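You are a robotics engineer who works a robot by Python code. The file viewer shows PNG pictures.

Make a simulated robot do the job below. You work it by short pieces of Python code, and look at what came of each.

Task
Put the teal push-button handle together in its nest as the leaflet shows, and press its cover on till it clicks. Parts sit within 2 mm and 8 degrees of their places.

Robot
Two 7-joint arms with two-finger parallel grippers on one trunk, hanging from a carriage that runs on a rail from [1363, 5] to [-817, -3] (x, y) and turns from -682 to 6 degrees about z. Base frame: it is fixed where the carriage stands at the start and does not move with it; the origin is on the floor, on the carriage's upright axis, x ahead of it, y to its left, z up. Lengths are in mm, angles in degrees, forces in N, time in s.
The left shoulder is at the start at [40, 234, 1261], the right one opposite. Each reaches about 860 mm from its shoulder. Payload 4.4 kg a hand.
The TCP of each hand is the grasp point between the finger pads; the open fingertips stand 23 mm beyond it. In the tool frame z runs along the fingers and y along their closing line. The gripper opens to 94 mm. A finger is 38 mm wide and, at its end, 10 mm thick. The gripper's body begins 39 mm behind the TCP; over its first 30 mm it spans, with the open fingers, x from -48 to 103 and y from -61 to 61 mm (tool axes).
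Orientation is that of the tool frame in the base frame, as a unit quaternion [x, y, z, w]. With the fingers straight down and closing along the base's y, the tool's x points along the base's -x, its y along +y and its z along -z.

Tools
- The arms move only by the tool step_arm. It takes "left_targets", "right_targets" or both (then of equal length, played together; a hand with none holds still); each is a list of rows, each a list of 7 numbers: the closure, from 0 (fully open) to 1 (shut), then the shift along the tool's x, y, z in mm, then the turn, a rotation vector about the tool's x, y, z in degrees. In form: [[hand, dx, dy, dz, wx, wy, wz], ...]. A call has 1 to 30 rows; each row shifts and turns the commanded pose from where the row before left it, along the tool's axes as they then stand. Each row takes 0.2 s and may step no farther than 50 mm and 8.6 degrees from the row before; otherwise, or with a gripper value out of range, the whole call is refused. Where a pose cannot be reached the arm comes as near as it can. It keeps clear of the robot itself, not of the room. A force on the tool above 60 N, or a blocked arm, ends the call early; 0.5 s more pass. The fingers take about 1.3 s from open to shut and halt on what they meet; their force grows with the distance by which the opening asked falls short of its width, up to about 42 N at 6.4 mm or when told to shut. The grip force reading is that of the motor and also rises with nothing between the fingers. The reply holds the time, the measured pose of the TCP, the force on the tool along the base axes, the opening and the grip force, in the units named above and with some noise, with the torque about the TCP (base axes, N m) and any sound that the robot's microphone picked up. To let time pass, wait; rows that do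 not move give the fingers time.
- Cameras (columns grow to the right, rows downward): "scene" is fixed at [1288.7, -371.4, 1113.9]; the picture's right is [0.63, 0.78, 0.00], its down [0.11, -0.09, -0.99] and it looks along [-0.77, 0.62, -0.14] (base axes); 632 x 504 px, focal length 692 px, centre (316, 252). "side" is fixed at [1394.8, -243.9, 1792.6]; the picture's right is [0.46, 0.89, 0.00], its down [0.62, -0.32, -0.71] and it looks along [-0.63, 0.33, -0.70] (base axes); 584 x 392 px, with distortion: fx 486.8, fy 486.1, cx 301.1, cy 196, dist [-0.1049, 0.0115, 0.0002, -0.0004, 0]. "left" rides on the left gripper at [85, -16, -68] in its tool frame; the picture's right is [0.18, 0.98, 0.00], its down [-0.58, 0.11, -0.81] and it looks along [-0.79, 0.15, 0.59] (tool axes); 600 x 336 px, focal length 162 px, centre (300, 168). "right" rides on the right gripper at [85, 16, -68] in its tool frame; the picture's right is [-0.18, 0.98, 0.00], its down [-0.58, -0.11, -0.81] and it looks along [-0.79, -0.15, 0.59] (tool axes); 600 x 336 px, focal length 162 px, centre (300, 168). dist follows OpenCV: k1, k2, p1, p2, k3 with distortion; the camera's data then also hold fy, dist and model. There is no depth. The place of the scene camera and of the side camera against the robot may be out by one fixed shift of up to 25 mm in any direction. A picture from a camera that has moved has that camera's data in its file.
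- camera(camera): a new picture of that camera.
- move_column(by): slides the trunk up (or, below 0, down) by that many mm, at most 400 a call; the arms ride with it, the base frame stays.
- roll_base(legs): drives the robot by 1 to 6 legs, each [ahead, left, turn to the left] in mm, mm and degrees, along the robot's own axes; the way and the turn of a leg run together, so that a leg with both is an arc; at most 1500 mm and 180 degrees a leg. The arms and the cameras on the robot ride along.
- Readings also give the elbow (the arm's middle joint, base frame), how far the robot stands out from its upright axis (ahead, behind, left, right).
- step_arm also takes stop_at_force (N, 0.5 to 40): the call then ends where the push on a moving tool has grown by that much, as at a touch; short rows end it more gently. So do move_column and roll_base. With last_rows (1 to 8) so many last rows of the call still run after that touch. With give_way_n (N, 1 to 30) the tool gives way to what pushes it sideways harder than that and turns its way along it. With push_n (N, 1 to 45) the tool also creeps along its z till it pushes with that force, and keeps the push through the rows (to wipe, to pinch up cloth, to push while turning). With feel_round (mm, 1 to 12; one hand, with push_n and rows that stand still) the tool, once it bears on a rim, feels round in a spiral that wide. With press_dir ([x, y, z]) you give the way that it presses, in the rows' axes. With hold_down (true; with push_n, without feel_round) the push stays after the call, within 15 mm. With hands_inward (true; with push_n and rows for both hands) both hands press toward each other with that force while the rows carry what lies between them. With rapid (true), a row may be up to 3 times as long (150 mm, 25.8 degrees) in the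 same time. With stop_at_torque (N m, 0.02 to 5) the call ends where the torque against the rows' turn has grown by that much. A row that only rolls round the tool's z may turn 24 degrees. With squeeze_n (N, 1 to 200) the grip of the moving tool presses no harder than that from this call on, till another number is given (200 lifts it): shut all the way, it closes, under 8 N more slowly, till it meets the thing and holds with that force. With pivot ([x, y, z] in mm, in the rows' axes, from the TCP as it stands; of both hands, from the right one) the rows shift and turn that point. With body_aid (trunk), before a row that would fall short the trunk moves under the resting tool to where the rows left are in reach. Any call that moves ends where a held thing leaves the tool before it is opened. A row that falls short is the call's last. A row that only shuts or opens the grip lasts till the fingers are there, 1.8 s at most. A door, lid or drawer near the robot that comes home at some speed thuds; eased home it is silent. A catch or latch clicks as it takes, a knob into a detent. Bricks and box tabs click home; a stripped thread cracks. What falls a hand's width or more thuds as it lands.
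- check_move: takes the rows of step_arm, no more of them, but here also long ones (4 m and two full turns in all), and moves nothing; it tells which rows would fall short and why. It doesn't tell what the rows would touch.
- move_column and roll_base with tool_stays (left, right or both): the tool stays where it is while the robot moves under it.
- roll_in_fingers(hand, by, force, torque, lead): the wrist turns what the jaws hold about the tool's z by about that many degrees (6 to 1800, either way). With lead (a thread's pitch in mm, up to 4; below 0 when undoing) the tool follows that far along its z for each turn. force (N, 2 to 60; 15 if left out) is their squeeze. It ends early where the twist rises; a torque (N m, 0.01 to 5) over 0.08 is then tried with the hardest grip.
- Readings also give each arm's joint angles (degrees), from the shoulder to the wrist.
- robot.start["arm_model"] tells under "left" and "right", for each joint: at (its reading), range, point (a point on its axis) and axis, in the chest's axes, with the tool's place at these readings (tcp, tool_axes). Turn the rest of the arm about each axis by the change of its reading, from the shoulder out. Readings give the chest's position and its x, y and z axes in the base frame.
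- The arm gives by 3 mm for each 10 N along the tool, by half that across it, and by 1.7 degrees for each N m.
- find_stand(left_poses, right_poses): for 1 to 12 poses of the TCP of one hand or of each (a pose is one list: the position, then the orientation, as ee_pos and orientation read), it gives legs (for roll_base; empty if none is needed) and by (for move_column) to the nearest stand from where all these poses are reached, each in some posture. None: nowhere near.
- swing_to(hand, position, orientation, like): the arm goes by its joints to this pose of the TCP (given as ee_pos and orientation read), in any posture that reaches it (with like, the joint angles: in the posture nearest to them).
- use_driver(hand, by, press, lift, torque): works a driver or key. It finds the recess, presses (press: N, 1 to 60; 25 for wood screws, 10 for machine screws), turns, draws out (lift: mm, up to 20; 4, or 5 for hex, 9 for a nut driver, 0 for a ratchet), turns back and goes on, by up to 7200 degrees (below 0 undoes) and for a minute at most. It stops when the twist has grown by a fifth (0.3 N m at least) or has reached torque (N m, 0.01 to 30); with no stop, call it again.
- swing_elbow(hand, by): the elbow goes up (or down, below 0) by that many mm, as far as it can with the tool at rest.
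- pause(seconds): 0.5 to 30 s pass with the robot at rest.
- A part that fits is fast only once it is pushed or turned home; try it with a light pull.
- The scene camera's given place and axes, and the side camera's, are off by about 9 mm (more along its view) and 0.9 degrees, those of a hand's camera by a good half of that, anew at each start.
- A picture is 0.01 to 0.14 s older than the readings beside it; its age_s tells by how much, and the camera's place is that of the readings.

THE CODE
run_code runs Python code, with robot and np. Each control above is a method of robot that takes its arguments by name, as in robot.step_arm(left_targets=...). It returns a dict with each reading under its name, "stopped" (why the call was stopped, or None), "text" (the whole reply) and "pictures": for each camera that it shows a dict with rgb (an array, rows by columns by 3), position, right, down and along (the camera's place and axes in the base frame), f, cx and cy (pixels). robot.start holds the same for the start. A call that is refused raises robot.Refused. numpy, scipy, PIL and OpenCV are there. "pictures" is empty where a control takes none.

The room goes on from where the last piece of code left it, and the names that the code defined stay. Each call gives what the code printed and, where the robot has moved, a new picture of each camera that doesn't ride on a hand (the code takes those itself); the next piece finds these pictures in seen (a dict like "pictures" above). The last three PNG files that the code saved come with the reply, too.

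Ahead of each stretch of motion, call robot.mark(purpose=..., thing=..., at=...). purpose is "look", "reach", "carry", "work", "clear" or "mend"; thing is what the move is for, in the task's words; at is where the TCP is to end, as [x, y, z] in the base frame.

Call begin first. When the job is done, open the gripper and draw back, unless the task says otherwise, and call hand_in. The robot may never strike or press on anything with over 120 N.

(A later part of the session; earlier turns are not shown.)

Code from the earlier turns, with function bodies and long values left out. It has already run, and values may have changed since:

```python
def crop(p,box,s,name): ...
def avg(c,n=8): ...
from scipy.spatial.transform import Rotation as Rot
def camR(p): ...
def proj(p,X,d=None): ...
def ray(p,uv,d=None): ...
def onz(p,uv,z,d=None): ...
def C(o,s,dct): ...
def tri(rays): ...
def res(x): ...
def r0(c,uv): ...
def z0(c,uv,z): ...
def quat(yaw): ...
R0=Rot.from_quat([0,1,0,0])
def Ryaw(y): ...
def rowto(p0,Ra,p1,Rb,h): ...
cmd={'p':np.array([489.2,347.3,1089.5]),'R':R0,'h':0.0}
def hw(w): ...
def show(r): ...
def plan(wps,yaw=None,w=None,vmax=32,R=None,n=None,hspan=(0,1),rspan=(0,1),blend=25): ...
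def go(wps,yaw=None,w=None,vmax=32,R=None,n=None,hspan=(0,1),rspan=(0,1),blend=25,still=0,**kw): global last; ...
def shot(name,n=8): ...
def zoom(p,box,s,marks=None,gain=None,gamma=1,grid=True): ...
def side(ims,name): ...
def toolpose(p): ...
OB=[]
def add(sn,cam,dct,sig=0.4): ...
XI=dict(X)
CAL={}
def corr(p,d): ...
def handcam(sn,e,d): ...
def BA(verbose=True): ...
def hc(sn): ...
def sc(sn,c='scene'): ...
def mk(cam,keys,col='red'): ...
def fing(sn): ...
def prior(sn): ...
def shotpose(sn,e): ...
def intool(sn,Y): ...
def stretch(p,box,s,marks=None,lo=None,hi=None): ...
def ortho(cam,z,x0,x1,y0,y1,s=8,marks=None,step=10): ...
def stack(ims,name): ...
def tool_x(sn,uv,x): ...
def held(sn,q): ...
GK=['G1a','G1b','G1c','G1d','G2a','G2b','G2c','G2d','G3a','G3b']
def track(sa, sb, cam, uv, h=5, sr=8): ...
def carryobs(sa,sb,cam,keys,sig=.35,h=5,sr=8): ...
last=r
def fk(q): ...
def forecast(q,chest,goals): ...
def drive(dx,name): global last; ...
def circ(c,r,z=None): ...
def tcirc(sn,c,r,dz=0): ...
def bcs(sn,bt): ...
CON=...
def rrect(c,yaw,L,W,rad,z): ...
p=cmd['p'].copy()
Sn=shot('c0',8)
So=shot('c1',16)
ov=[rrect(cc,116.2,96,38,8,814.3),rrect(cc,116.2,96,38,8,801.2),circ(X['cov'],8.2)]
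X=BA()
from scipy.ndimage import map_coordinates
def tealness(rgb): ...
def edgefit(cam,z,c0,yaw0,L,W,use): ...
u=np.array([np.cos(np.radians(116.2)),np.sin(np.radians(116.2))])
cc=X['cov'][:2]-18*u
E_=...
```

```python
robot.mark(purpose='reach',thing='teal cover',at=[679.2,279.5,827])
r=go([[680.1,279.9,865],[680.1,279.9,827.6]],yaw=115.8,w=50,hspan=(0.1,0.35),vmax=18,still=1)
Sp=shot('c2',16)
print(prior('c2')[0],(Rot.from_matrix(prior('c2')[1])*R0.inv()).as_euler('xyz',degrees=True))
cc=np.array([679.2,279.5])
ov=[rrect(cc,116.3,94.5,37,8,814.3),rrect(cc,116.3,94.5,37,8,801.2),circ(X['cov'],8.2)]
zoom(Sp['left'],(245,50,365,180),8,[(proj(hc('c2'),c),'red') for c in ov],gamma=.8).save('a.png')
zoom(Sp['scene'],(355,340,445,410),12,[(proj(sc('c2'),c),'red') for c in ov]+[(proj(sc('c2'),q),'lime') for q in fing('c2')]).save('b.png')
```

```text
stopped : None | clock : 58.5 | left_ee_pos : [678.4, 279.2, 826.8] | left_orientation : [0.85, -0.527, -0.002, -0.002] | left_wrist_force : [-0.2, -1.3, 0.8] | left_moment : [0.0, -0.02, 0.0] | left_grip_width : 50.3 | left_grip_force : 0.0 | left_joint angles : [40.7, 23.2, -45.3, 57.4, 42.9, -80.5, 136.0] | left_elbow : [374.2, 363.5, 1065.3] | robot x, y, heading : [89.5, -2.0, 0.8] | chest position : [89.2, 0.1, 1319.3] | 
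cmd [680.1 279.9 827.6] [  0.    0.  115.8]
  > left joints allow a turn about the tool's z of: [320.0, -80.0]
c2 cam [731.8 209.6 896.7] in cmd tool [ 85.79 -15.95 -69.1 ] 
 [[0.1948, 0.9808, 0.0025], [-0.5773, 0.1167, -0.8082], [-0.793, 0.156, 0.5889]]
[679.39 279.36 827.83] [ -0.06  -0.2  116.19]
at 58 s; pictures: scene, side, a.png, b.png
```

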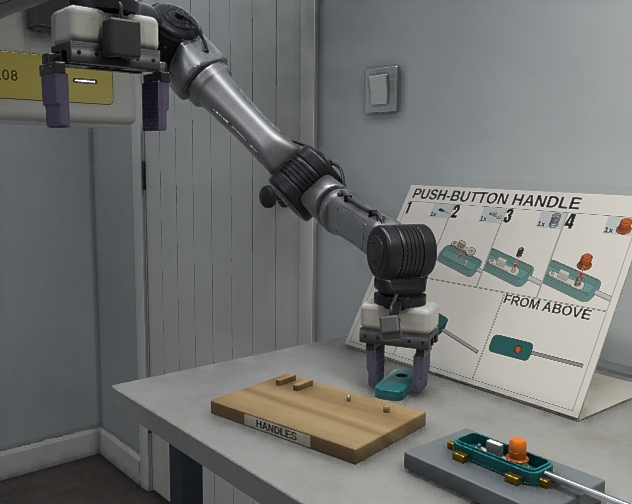

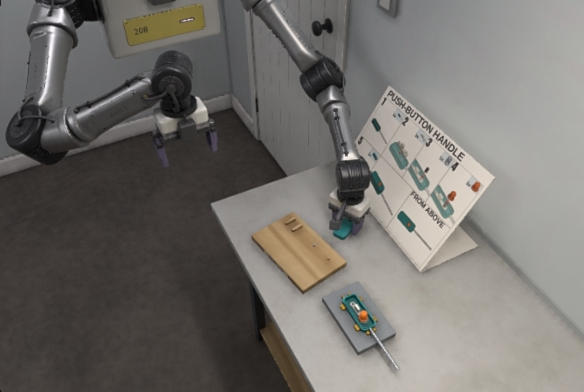

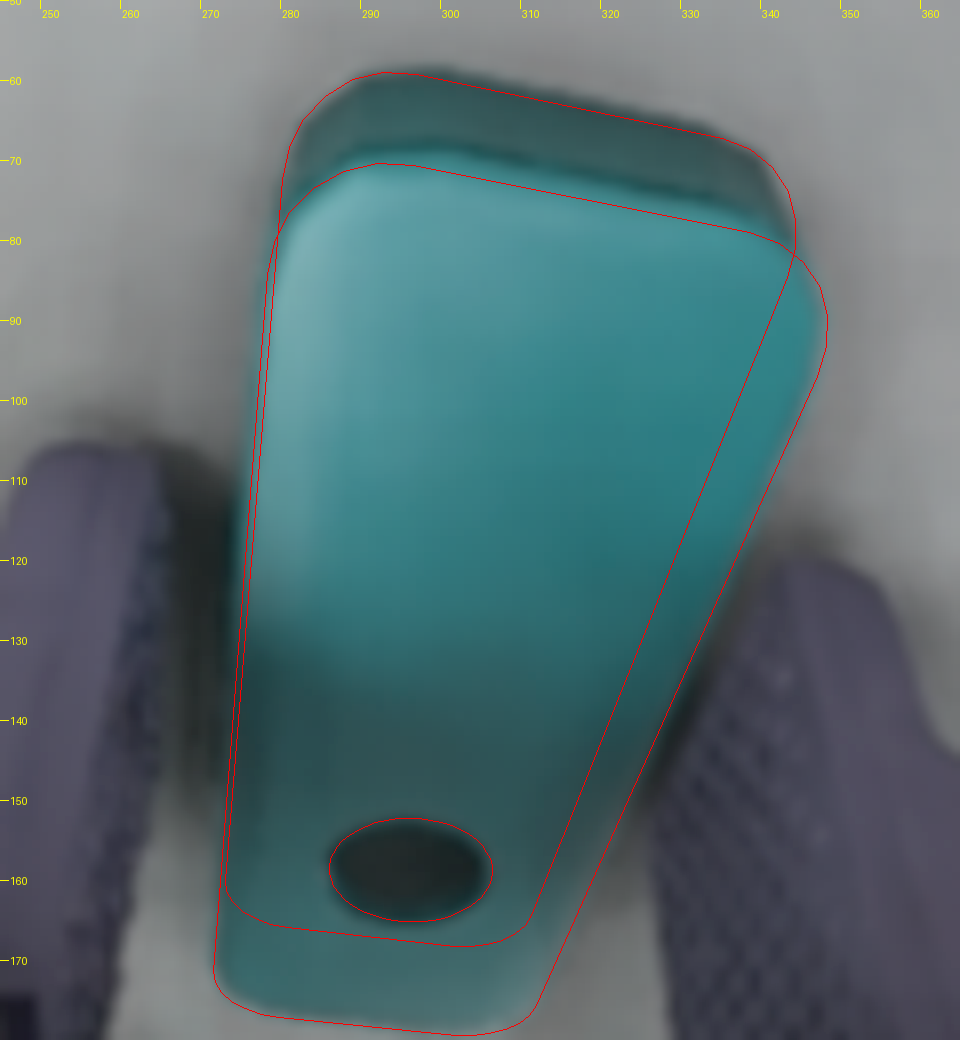

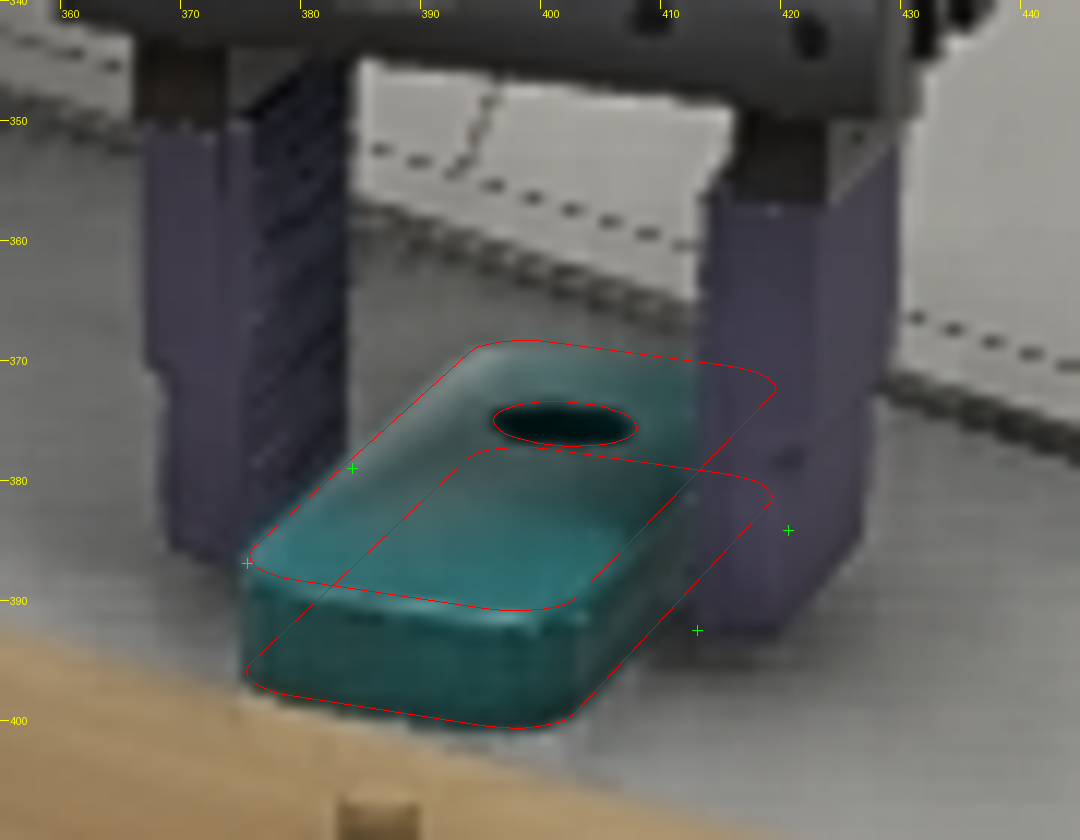

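```python
robot.mark(purpose='reach',thing='teal cover',at=[679.2,279.5,827.5])
r=go([cmd['p']],w=0,n=1,still=4,squeeze_n=40)
Sq=shot('c3',16)
add('c2','left',C((245,50),8,{'cov':(409,871)}),.3)
X=BA()
ch=intool('c2',X['cov']); print('hole in tool',ch,shotpose('c2',CAL['E']['c2'])[0])
def covmodel(sn,c,yaw=0,L=95,W=37,H=13.2):
    Rz=Rot.from_euler('z',yaw,degrees=True); c=np.array(c)
    ctr=c+Rz.apply([18,0,0])
    f=lambda Q:np.array([held(sn,q) for q in Q])
    return [f(rrect(ctr,yaw,L-1,W-1,8,c[2])),f(rrect(ctr,yaw,L,W,8,c[2]+H)),f(circ(c,8.25))]
side([zoom(Sp['left'],(260,50,360,185),7,[(proj(hc('c2'),c),'red') for c in covmodel('c2',ch)],gamma=.8),zoom(Sq['left'],(260,50,360,185),7,[(proj(hc('c3'),c),'red') for c in covmodel('c3',ch)],gamma=.8)],'a.png')
```

```text
stopped : None | clock : 60.0 | left_ee_pos : [678.3, 279.1, 826.7] | left_orientation : [0.85, -0.527, -0.002, -0.002] | left_wrist_force : [0.0, 0.7, 0.1] | left_moment : [0.02, 0.01, -0.01] | left_grip_width : 37.2 | left_grip_force : 41.7 | left_joint angles : [40.7, 23.2, -45.3, 57.5, 42.9, -80.5, 136.0] | left_elbow : [374.2, 363.5, 1065.3] | robot x, y, heading : [89.5, -2.0, 0.8] | chest position : [89.2, 0.0, 1319.3] | 
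cmd [680.1 279.9 827.6] [  0.    0.  115.8]
  > left joints allow a turn about the tool's z of: [320.0, -80.0]
c3 cam [731.7 209.5 896.6] in cmd tool [ 85.84 -15.82 -69.  ] 
 [[0.1948, 0.9808, 0.0025], [-0.577, 0.1167, -0.8084], [-0.7932, 0.156, 0.5887]]
  res s0 left F-- [-0.47  1.43]
  res s0 left F++ [-0.91 -0.17]
  res l1 left F-+ [-0.09  0.89]
  res q3 left G2d [ 1.03 -0.27]
cost 71.0844766764333 n 483 fg [-0.44  0.96 -0.36]
left [ 0.14  3.09  2.42 -0.09 -0.07 -0.03] [0.26 0.43 0.47 0.12 0.11 0.11] scene [ -5.81   4.46 -22.62   0.26   1.14  -0.36]
hole in tool [-18.09   0.23  13.71] [679.27 279.35 827.9 ]
at 60 s; pictures: scene, side, a.png
```

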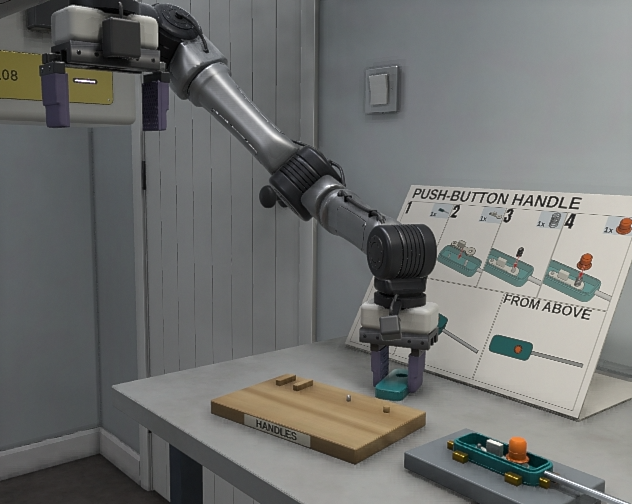

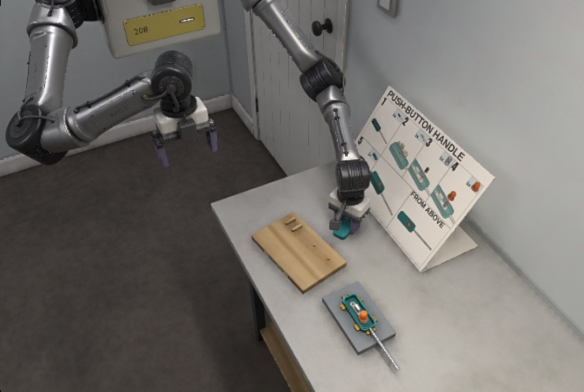

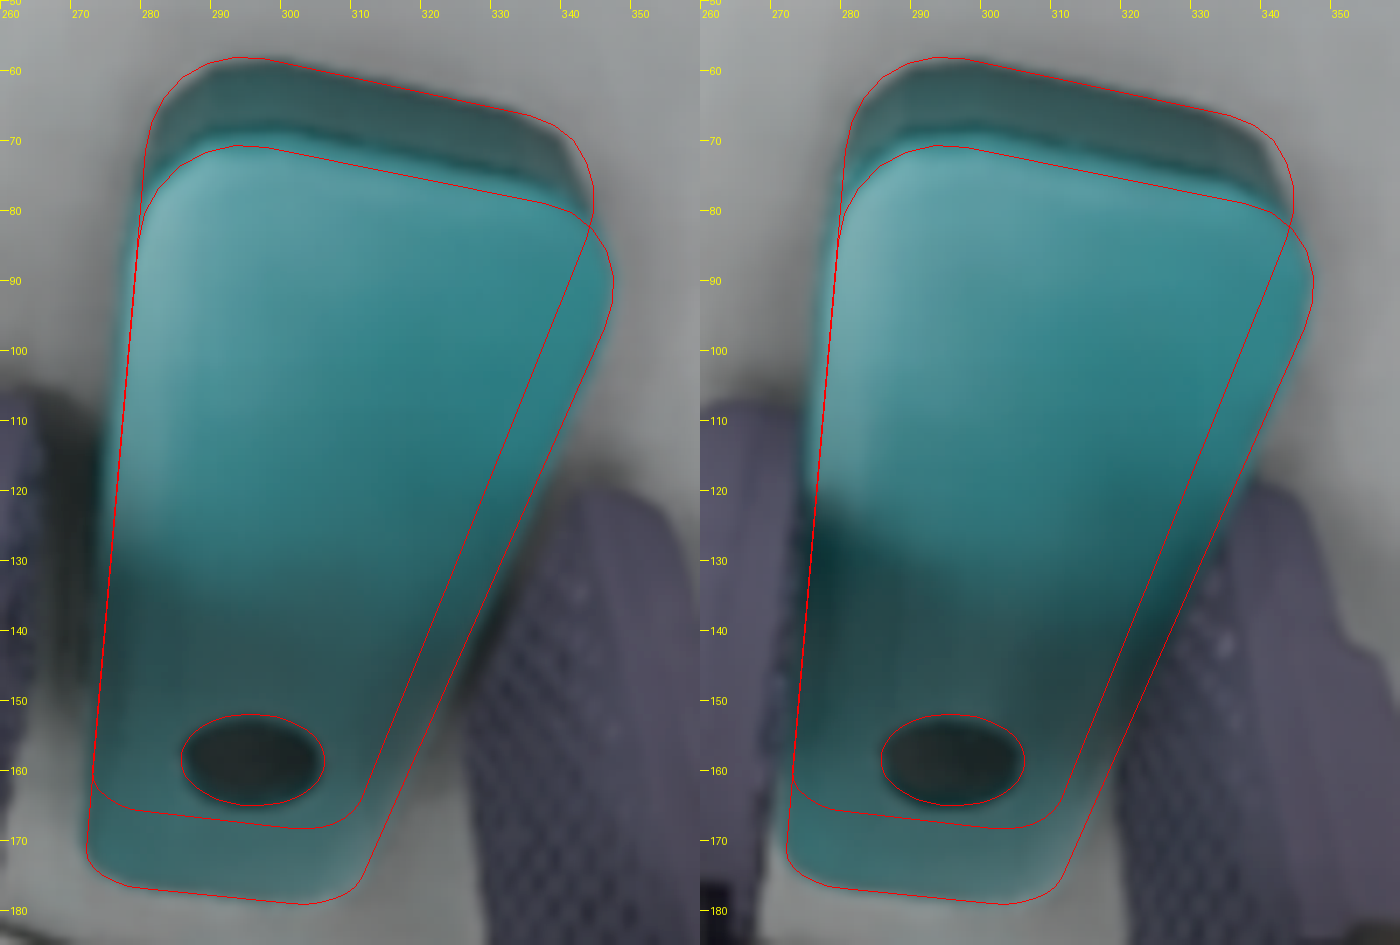

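```python
robot.mark(purpose='carry',thing='teal cover',at=[933,153.4,905])
p=cmd['p'].copy()
r=go([p+[0,0,55],[684,153.5,905]],yaw=-0.4,rspan=(0.13,1),blend=30)
if r and not r['stopped'] and r['left_grip_width']>35:
    shot('c4',2)
    r=drive(249,'c4')
    Sr=shot('d1',16)
    print(prior('d1')[0],(Rot.from_matrix(prior('d1')[1])*R0.inv()).as_euler('xyz',degrees=True))
    zoom(Sr['left'],(240,10,380,185),6.5,mk(hc('d1'),GK)+[(proj(hc('d1'),c),'red') for c in covmodel('d1',ch)],gamma=.8).save('a.png')
    zoom(Sr['scene'],(440,365,570,490),9,[(proj(sc('d1'),q),'lime') for q in fing('d1')]+[(proj(sc('d1'),c),'red') for c in covmodel('d1',ch)]).save('b.png')
```

```text
stopped : None | clock : 65.2 | left_ee_pos : [684.8, 152.2, 903.7] | left_orientation : [-0.004, 1.0, 0.001, -0.003] | left_wrist_force : [0.2, 0.2, -1.1] | left_moment : [0.01, -0.02, -0.03] | left_grip_width : 37.2 | left_grip_force : 41.6 | left_joint angles : [53.7, 20.7, -67.0, 67.2, 56.0, -84.5, 41.3] | left_elbow : [424.0, 342.0, 1116.6] | robot x, y, heading : [89.5, -2.0, 0.8] | chest position : [89.2, 0.0, 1318.7] | 
cmd [684.  153.5 905. ] [ 0.   0.  -0.4]
  > left joints allow a turn about the tool's z of: [220.0, -170.0]
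c4 cam [599.7 136.3 972.9] in cmd tool [ 84.18 -17.79 -67.9 ] 
 [[0.2004, 0.9797, -0.0033], [-0.5846, 0.1169, -0.8029], [-0.7862, 0.1628, 0.5962]]
stopped : None | clock : 67.5 | left_ee_pos : [933.7, 155.1, 902.3] | left_orientation : [-0.005, 1.0, 0.002, -0.003] | left_wrist_force : [0.0, 0.0, 0.2] | left_moment : [0.0, 0.03, -0.02] | left_grip_width : 37.2 | left_grip_force : 42.0 | left_joint angles : [53.7, 20.7, -67.0, 67.3, 55.9, -84.5, 41.4] | left_elbow : [675.1, 342.5, 1115.8] | robot x, y, heading : [336.8, 3.8, 0.6] | chest position : [339.4, 1.1, 1317.9] | 
cmd [933.65 155.64 905.  ] [ 0.   0.  -0.6]
d1 cam [849.7 138.  972.3] in cmd tool [ 83.76 -18.51 -67.3 ] 
 [[0.2048, 0.9788, -0.0048], [-0.5832, 0.1181, -0.8037], [-0.7861, 0.1674, 0.595]]
[933.87 155.28 903.78] [0.15 0.19 0.18]
at 68 s; pictures: scene, side, a.png, b.png
```

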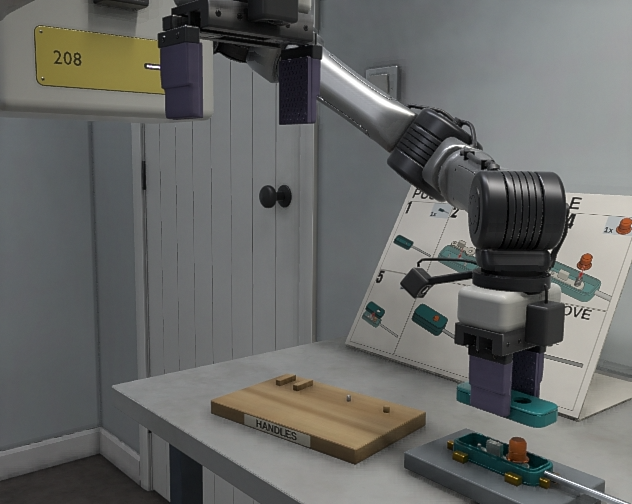

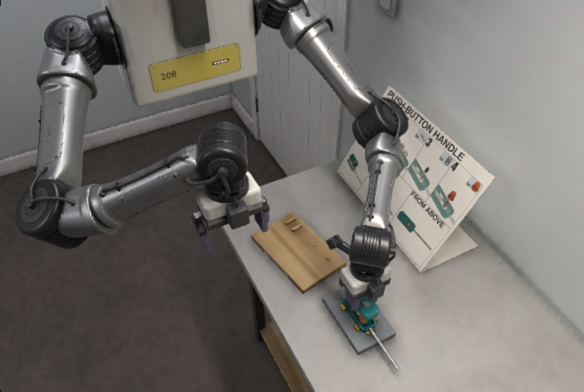

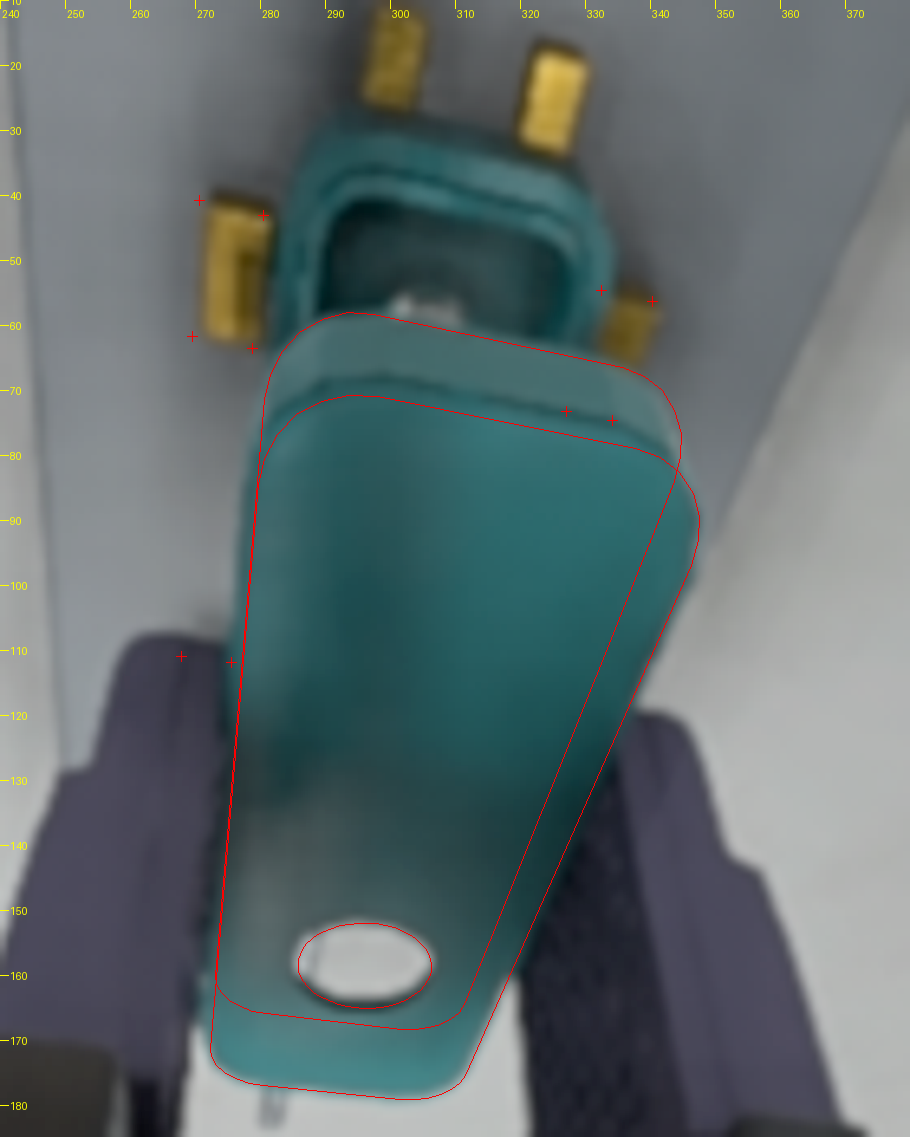

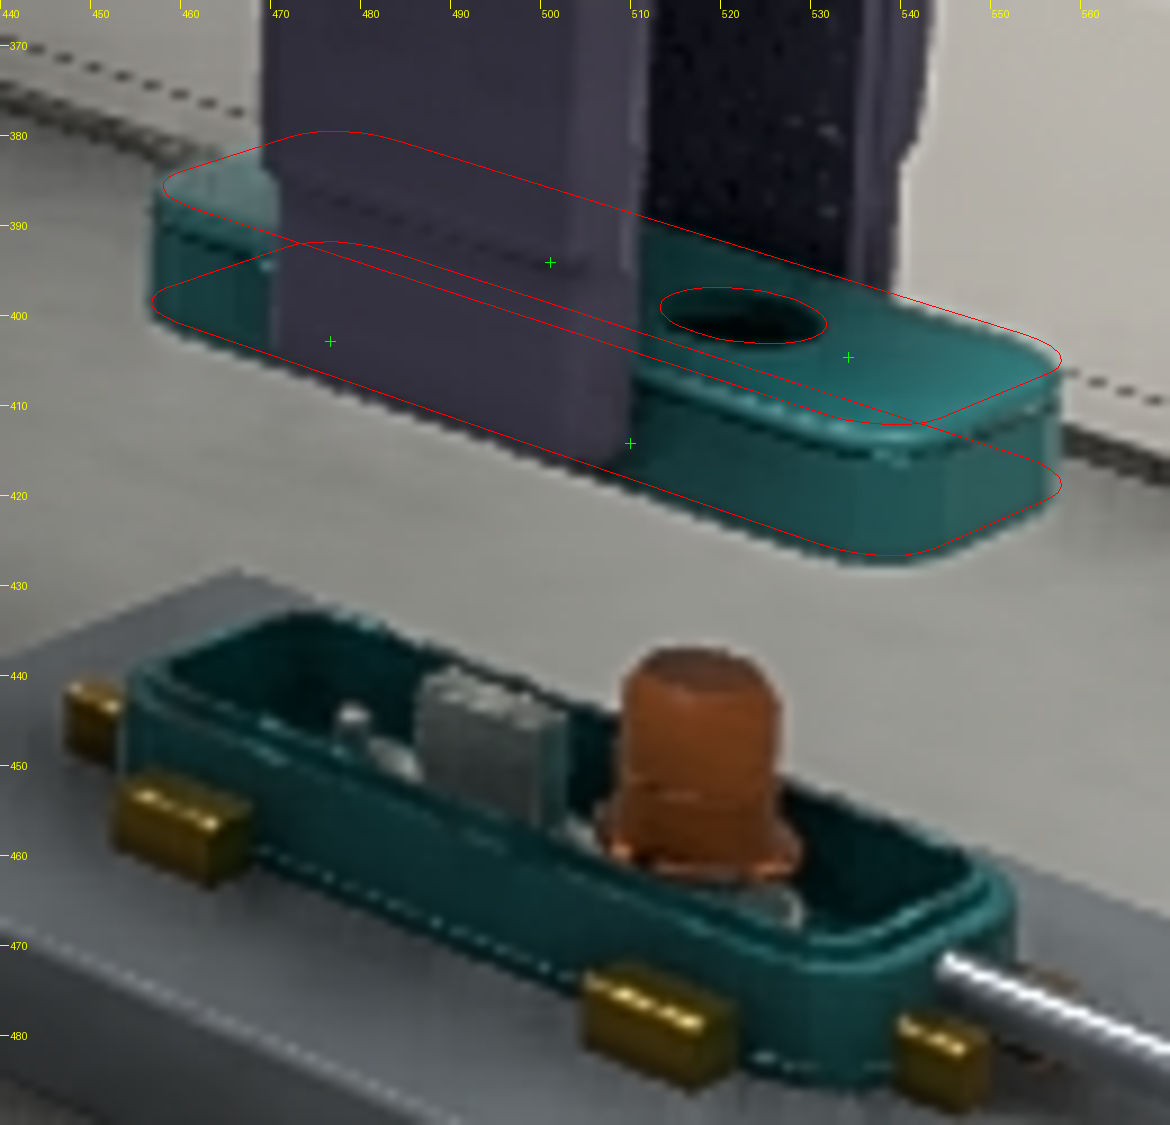

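```python
add('n6','left',C((250,20),9,dict(E1c=(462,142),E1d=(404,132),E2a=(615,62),E2b=(680,78),E2c=(650,190),E2d=(594,176))),.5)
add('n5','left',C((255,50),11,dict(E1c=(517,187),E1d=(414,168),E2a=(775,64),E2b=(889,84),E2c=(835,247),E2d=(738,230))),.5)
add('d1','left',C((240,10),6.5,dict(G1a=(208,200),G1b=(271,214),G1c=(261,347),G1d=(203,335),G2a=(611,291),G2b=(663,303),E1c=(417,114),E1d=(360,101),E2a=(531,48),E2b=(590,62),E2c=(569,158),E2d=(519,146))),.55)
EK=['E1c','E1d','E2a','E2b','E2c','E2d']
for k in EK: XI[k]=onz(hc('n6'),[o[3] for o in OB if o[0]=='n6' and o[2]==k][0],827)
CON+=[(lambda X,k=k:(X[k][2]-X['G1a'][2])/.2) for k in EK]
add('d1','left',C((240,10),6.5,{'Hc':(365,965)}),.3); add('c3','left',C((160,50),7,{'Hc':(951,761)}),.3)
add('d1','scene',C((440,365),9,{'Hc':(740,320)}),.35)
add('d1','scene',C((440,365),9,{'F--':(632,447)}),.6)
XI['Hc']=ch.copy(); CON+=[lambda X:(X['Hc'][2]-13.7)/.4]
X=BA()
t,Rt=shotpose('d1',CAL['E']['d1']);print(t,(Rot.from_matrix(Rt)*R0.inv()).as_euler('xyz',degrees=True))
print('Hc',X['Hc'],'hole-pin',held('d1',X['Hc'])-X['pb'],X['pb'],X['ps'])
for k in EK+GK+['G4a','G4b']: print(k,X[k],end='; ')
sc_=np.array([932.9,153.4])
shell=lambda c,yaw=0:[rrect(c,yaw,95,37.5,8,833.2),rrect(c,yaw,88.3,30.5,5,835.9)]
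zoom(Sr['scene'],(440,365,570,490),9,[(proj(sc('d1'),c),'red') for c in covmodel('d1',X['Hc'],W=38)+shell(sc_)]).save('b.png')
stack([ortho(hc('n1'),835.9,875,990,128,180,10,[(c,'red') for c in shell(sc_)[1:]]),ortho(hc('q3'),835.9,875,990,128,180,10,[(c,'red') for c in shell(sc_)[1:]]),ortho(hc('d1'),835.9,875,990,128,180,10,[(c,'red') for c in shell(sc_)[1:]])],'c.png')
```

```text
res s0 left F-- [-0.46  1.42]
  res s0 left F++ [-0.91 -0.16]
  res l1 left F-+ [-0.09  0.89]
  res q3 left G2d [ 1.04 -0.26]
cost 81.72117686517186 n 546 fg [-0.44  0.95 -0.49]
left [ 0.14  3.22  2.33 -0.08 -0.07 -0.04] [0.26 0.37 0.43 0.12 0.11 0.11] scene [ -6.02   4.25 -22.62   0.25   1.15  -0.37]
[933.93 154.47 903.74] [0.09 0.2  0.26]
Hc [-18.08   0.12  13.82] hole-pin [ 1.14  1.13 52.21] [950.83 153.56 837.65] [906.95 153.66 832.47]
E1c [884.27 147.48 828.01]; E1d [884.41 142.02 828.02]; E2a [876.68 158.63 828.  ]; E2b [876.54 164.52 827.99]; E2c [884.37 164.55 827.98]; E2d [884.42 159.2  827.99]; G1a [896.11 126.44 828.01]; G1b [896.11 133.68 828.02]; G1c [909.88 133.63 828.04]; G1d [909.93 126.28 828.05]; G2a [895.97 174.04 828.01]; G2b [895.9  180.47 827.94]; G2c [909.69 180.56 827.99]; G2d [909.65 174.24 828.07]; G3a [955.64 126.33 827.99]; G3b [955.33 134.05 828.03]; G4a [955.35 173.14 828.  ]; G4b [955.   180.63 828.  ];
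at 68 s; pictures: b.png, c.png
```

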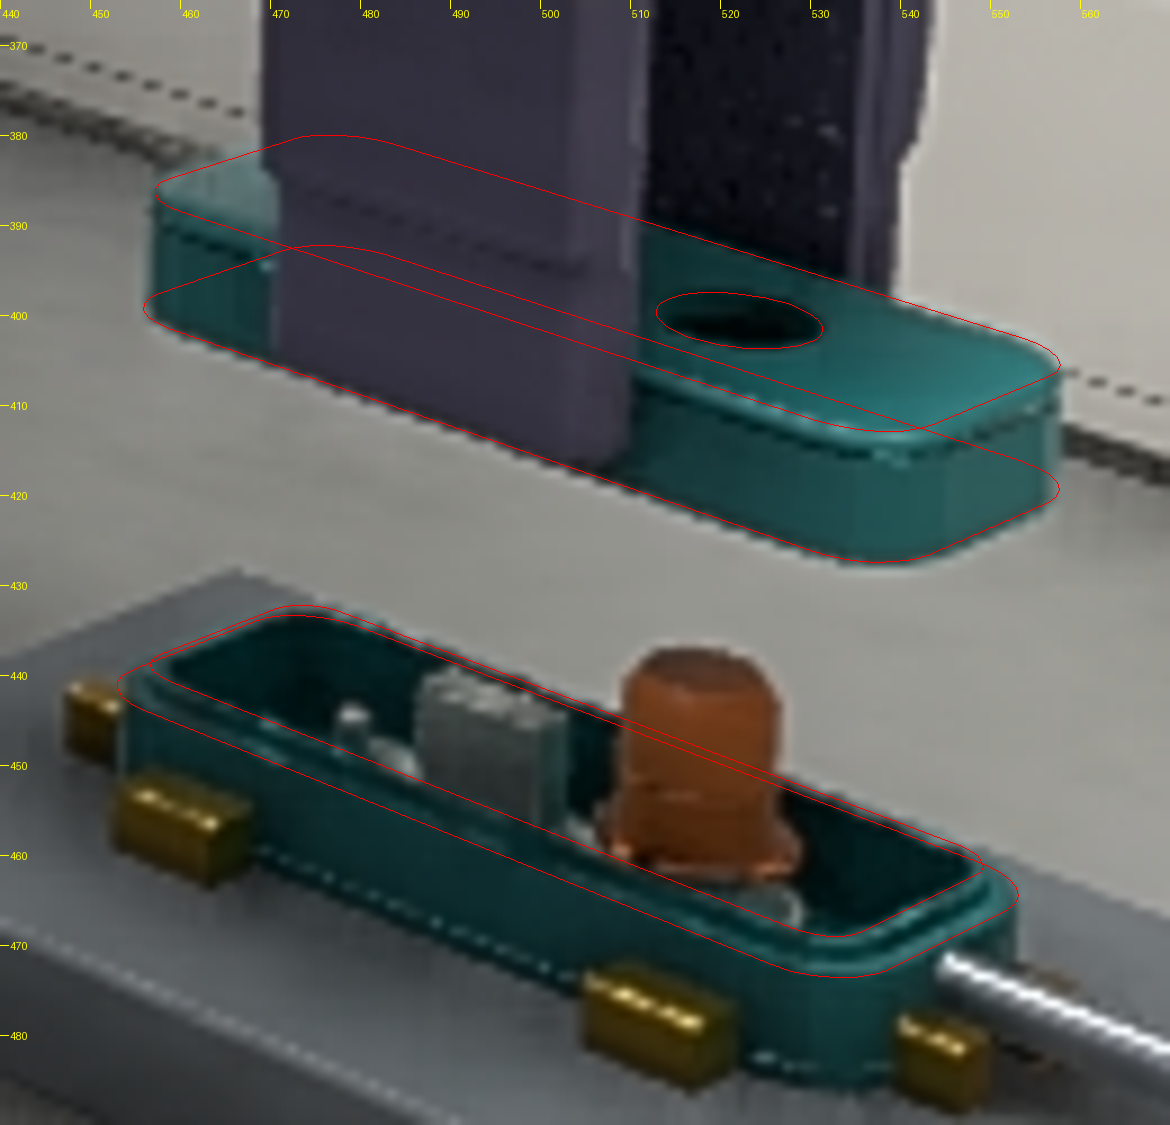

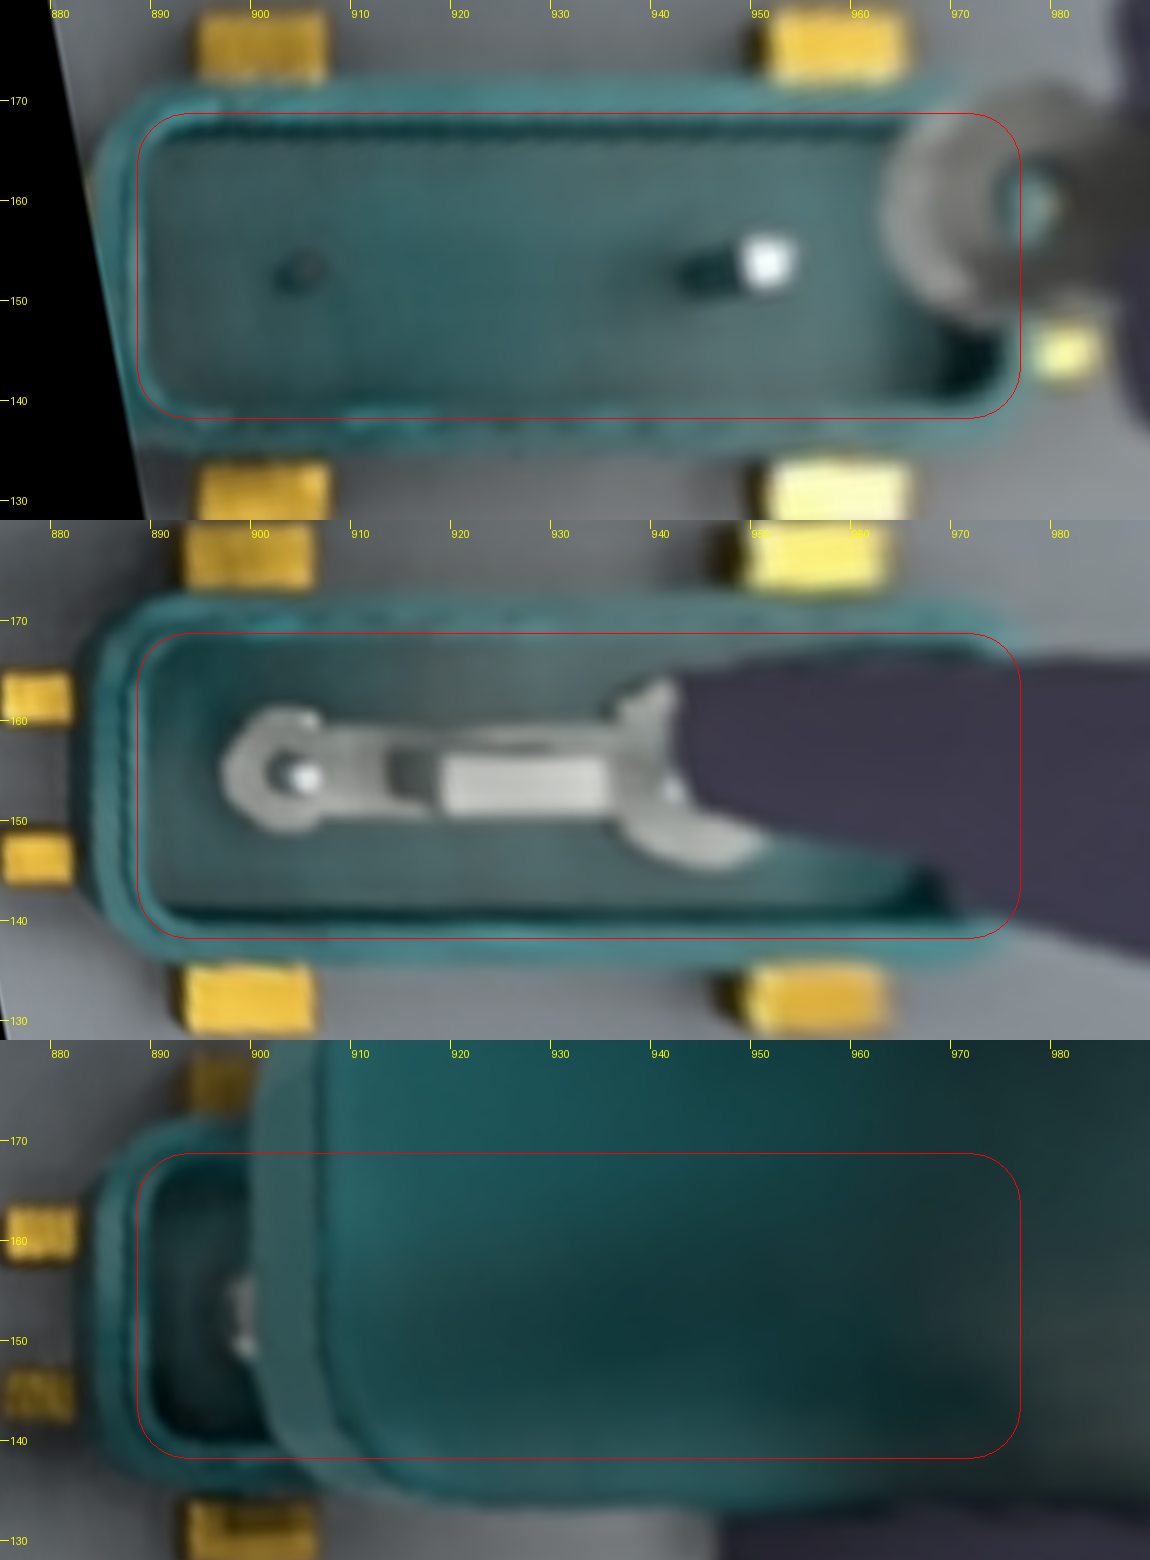

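```python
robot.mark(purpose='carry',thing='teal cover',at=[932.8,153.6,871.3])
Rn=Rot.from_euler('xyz',[-0.1,-0.3,-0.3],degrees=True)*cmd['R']
r=go([cmd['p']+[-1.1,-0.85,-12],cmd['p']+[-1.1,-0.85,-32.5]],R=Rn,vmax=10,blend=5,still=2)
Ss=shot('d2',16)
print(prior('d2')[0],(Rot.from_matrix(prior('d2')[1])*R0.inv()).as_euler('xyz',degrees=True))
zoom(Ss['left'],(240,20,380,185),7,mk(hc('d2'),GK+EK)+[(proj(hc('d2'),c),'red') for c in covmodel('d2',X['Hc'],W=38)[2:]],gamma=.8).save('a.png')
zoom(Ss['scene'],(440,400,570,490),10,[(proj(sc('d2'),c),'red') for c in covmodel('d2',X['Hc'],W=38)[2:]]).save('b.png')
```

```text
stopped : None | clock : 69.0 | left_ee_pos : [933.2, 153.3, 871.0] | left_orientation : [-0.001, 1.0, -0.001, 0.001] | left_wrist_force : [-0.4, 0.4, -0.2] | left_moment : [-0.02, 0.02, -0.02] | left_grip_width : 37.2 | left_grip_force : 41.8 | left_joint angles : [51.8, 19.1, -67.4, 62.9, 54.6, -80.4, 39.0] | left_elbow : [669.5, 335.3, 1103.8] | robot x, y, heading : [337.1, 3.8, 0.6] | chest position : [340.8, 1.7, 1318.2] | 
cmd [932.55 154.79 872.5 ] [-0.1 -0.3 -0.9]
  > left joints allow a turn about the tool's z of: [220.0, -170.0]
d2 cam [848.4 137.4 940. ] in cmd tool [ 83.51 -18.82 -67.91] 
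 [[0.2002, 0.9797, 0.0011], [-0.5819, 0.1198, -0.8044], [-0.7883, 0.1604, 0.5941]]
[933.13 153.75 871.92] [-0.13 -0.21 -0.26]
at 69 s; pictures: scene, side, a.png, b.png
```

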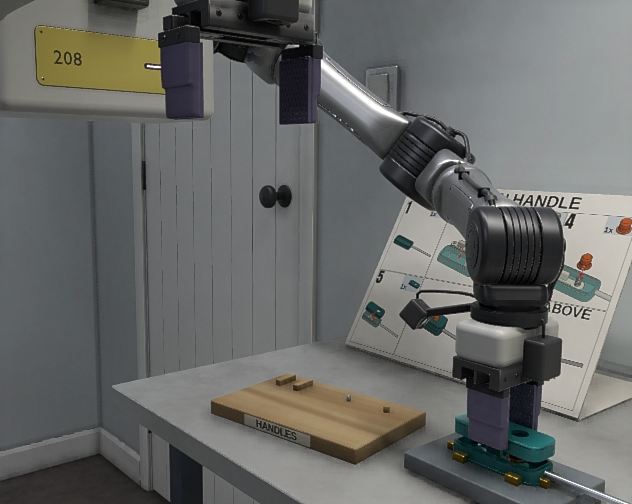

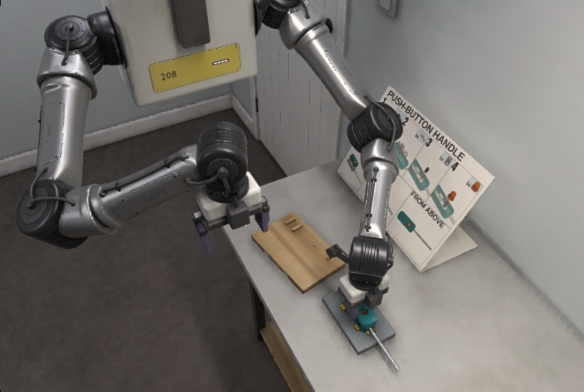

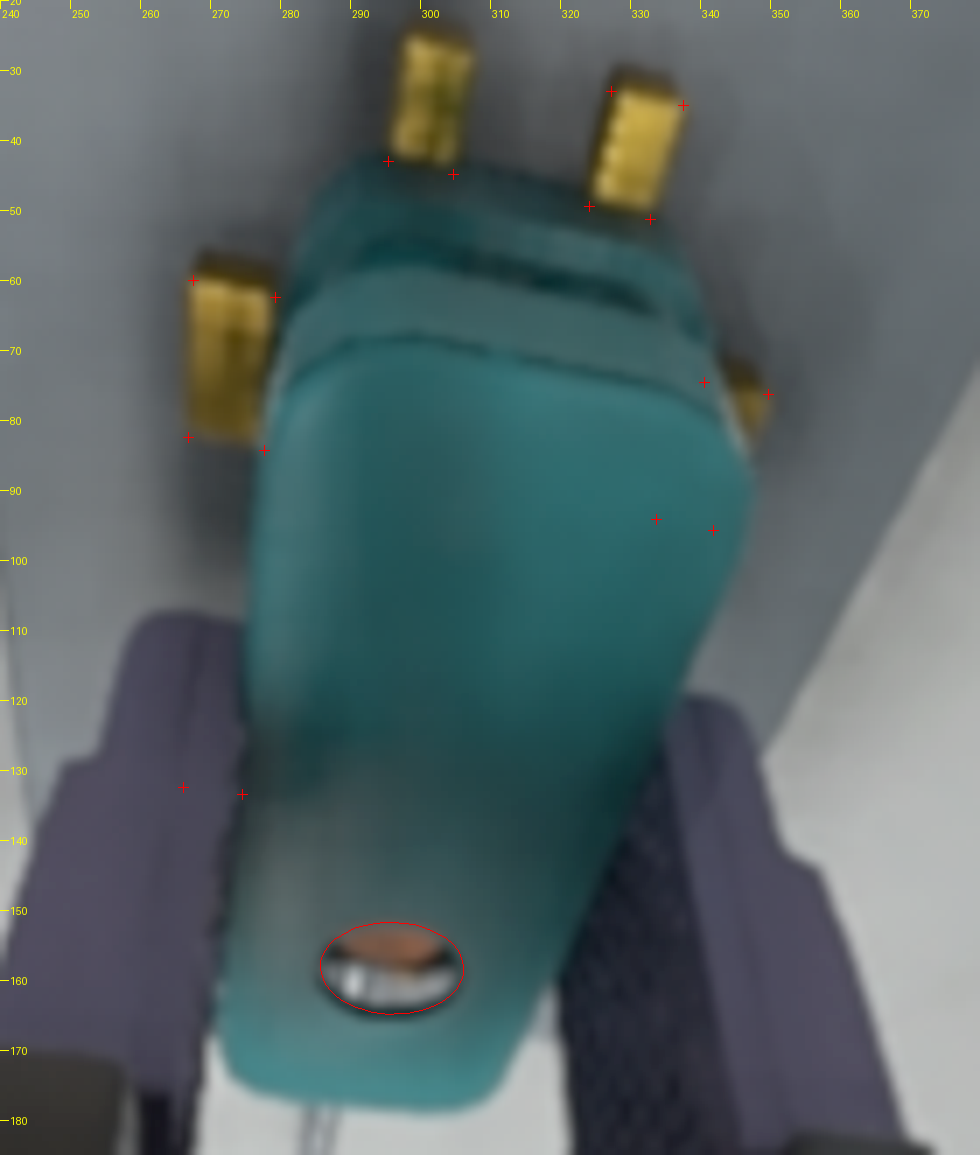

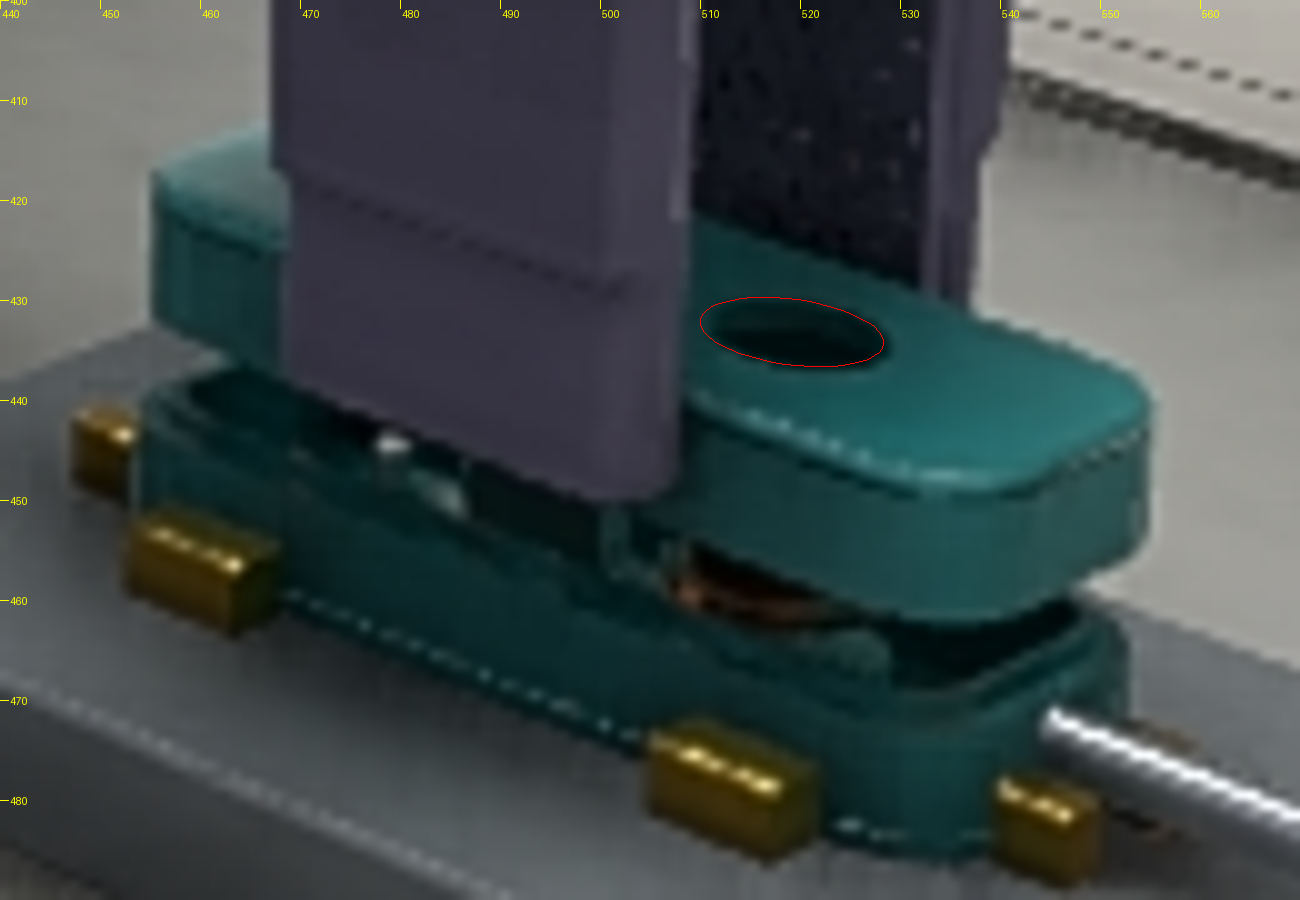

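```python
def subedge(p,rows,u0,u1):
    g=p['rgb'].astype(float)[...,0]; out=[]
    for v in rows:
        a=g[v,u0:u1]; d=np.abs(np.diff(a)); i=d.argmax(); sl=slice(max(i-1,0),i+2); w=d[sl]
        out.append(u0+1+(np.arange(len(d))[sl]*w).sum()/w.sum())
    return np.array(out)
def az(cam,us,rows):
    a=[]
    for u_,v in zip(us,rows):
        c,d=ray(cam,(u_,v+.5)); a.append(np.arctan2(d[1],d[0]))
    return np.mean(a)
def latoff(sn,rl,rr):
    cam=sc(sn); ref=sc('c0')
    cl=subedge(cam,rl,450,460);cr=subedge(cam,rr,550,560)
    print(cl,cr)
    return az(cam,cl,rl),az(cam,cr,rr)
cam=sc('d2')
slr=range(464,472); sr=subedge(cam,slr,549,557); print('shell right',sr)
sll=range(440,442); print('shell left',subedge(cam,range(438,452),449,459))
al_,ar_=latoff('d2',range(420,432),range(443,454))
print('right end offset mm',-(ar_-az(cam,sr,slr))*620)
side([stretch(cam,(444,412,466,456),22,lo=10,hi=150),stretch(cam,(540,434,562,478),22,lo=10,hi=170)],'b.png')
add('d2','left',C((240,20),7,dict(G1a=(191,277),G1b=(275,295),G1d=(187,437),G2b=(771,392),E1c=(452,172),E1d=(390,158),E2a=(617,86),E2b=(686,101),E2c=(655,215),E2d=(592,203))),.5)
add('d2','scene',{'Hc':(519.6,433.5)},.35)
X=BA()
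t,Rt=shotpose('d2',CAL['E']['d2']);print(t,(Rot.from_matrix(Rt)*R0.inv()).as_euler('xyz',degrees=True))
print('Hc',X['Hc'],'hole-pin',held('d2',X['Hc'])-X['pb'])
zb=held('d2',X['Hc'])[2]-13.2
stack([ortho(hc('d2'),zb,875,930,128,180,11,[(covmodel('d2',X['Hc'],W=38)[1],'red')]),ortho(hc('d2'),833.3,875,930,128,180,11,[(rrect([932.9,153.7],0,95,38,8,833.3),'red')])],'c.png')
```

```text
shell right [552.81 552.86 552.86 552.81 552.75 552.93 552.98 552.81]
shell left [455.11 454.74 453.91 454.19 453.54 453.03 453.61 453.78 453.71 453.68 453.63 453.54 453.64 453.14]
[455.15 455.25 455.3  455.29 455.28 455.25 455.2  455.17 455.21 455.17 455.2  455.24] [555.02 555.09 554.84 554.83 554.8  554.8  554.76 554.94 554.93 554.93 554.7 ]
right end offset mm 0.7242570509766377
  res s0 left F-- [-0.47  1.41]
  res s0 left F++ [-0.92 -0.16]
  res l1 left F-+ [-0.09  0.88]
  res q3 left G2d [ 1.04 -0.26]
cost 83.48134542844588 n 568 fg [-0.44  0.95 -0.49]
left [ 0.14  3.23  2.35 -0.08 -0.07 -0.04] [0.26 0.37 0.43 0.12 0.11 0.11] scene [ -6.03   4.26 -22.51   0.25   1.15  -0.37]
[933.44 153.76 871.67] [-0.13 -0.22 -0.26]
Hc [-18.1    0.14  13.82] hole-pin [ 0.8   0.22 20.25]
at 69 s; pictures: b.png, c.png
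```

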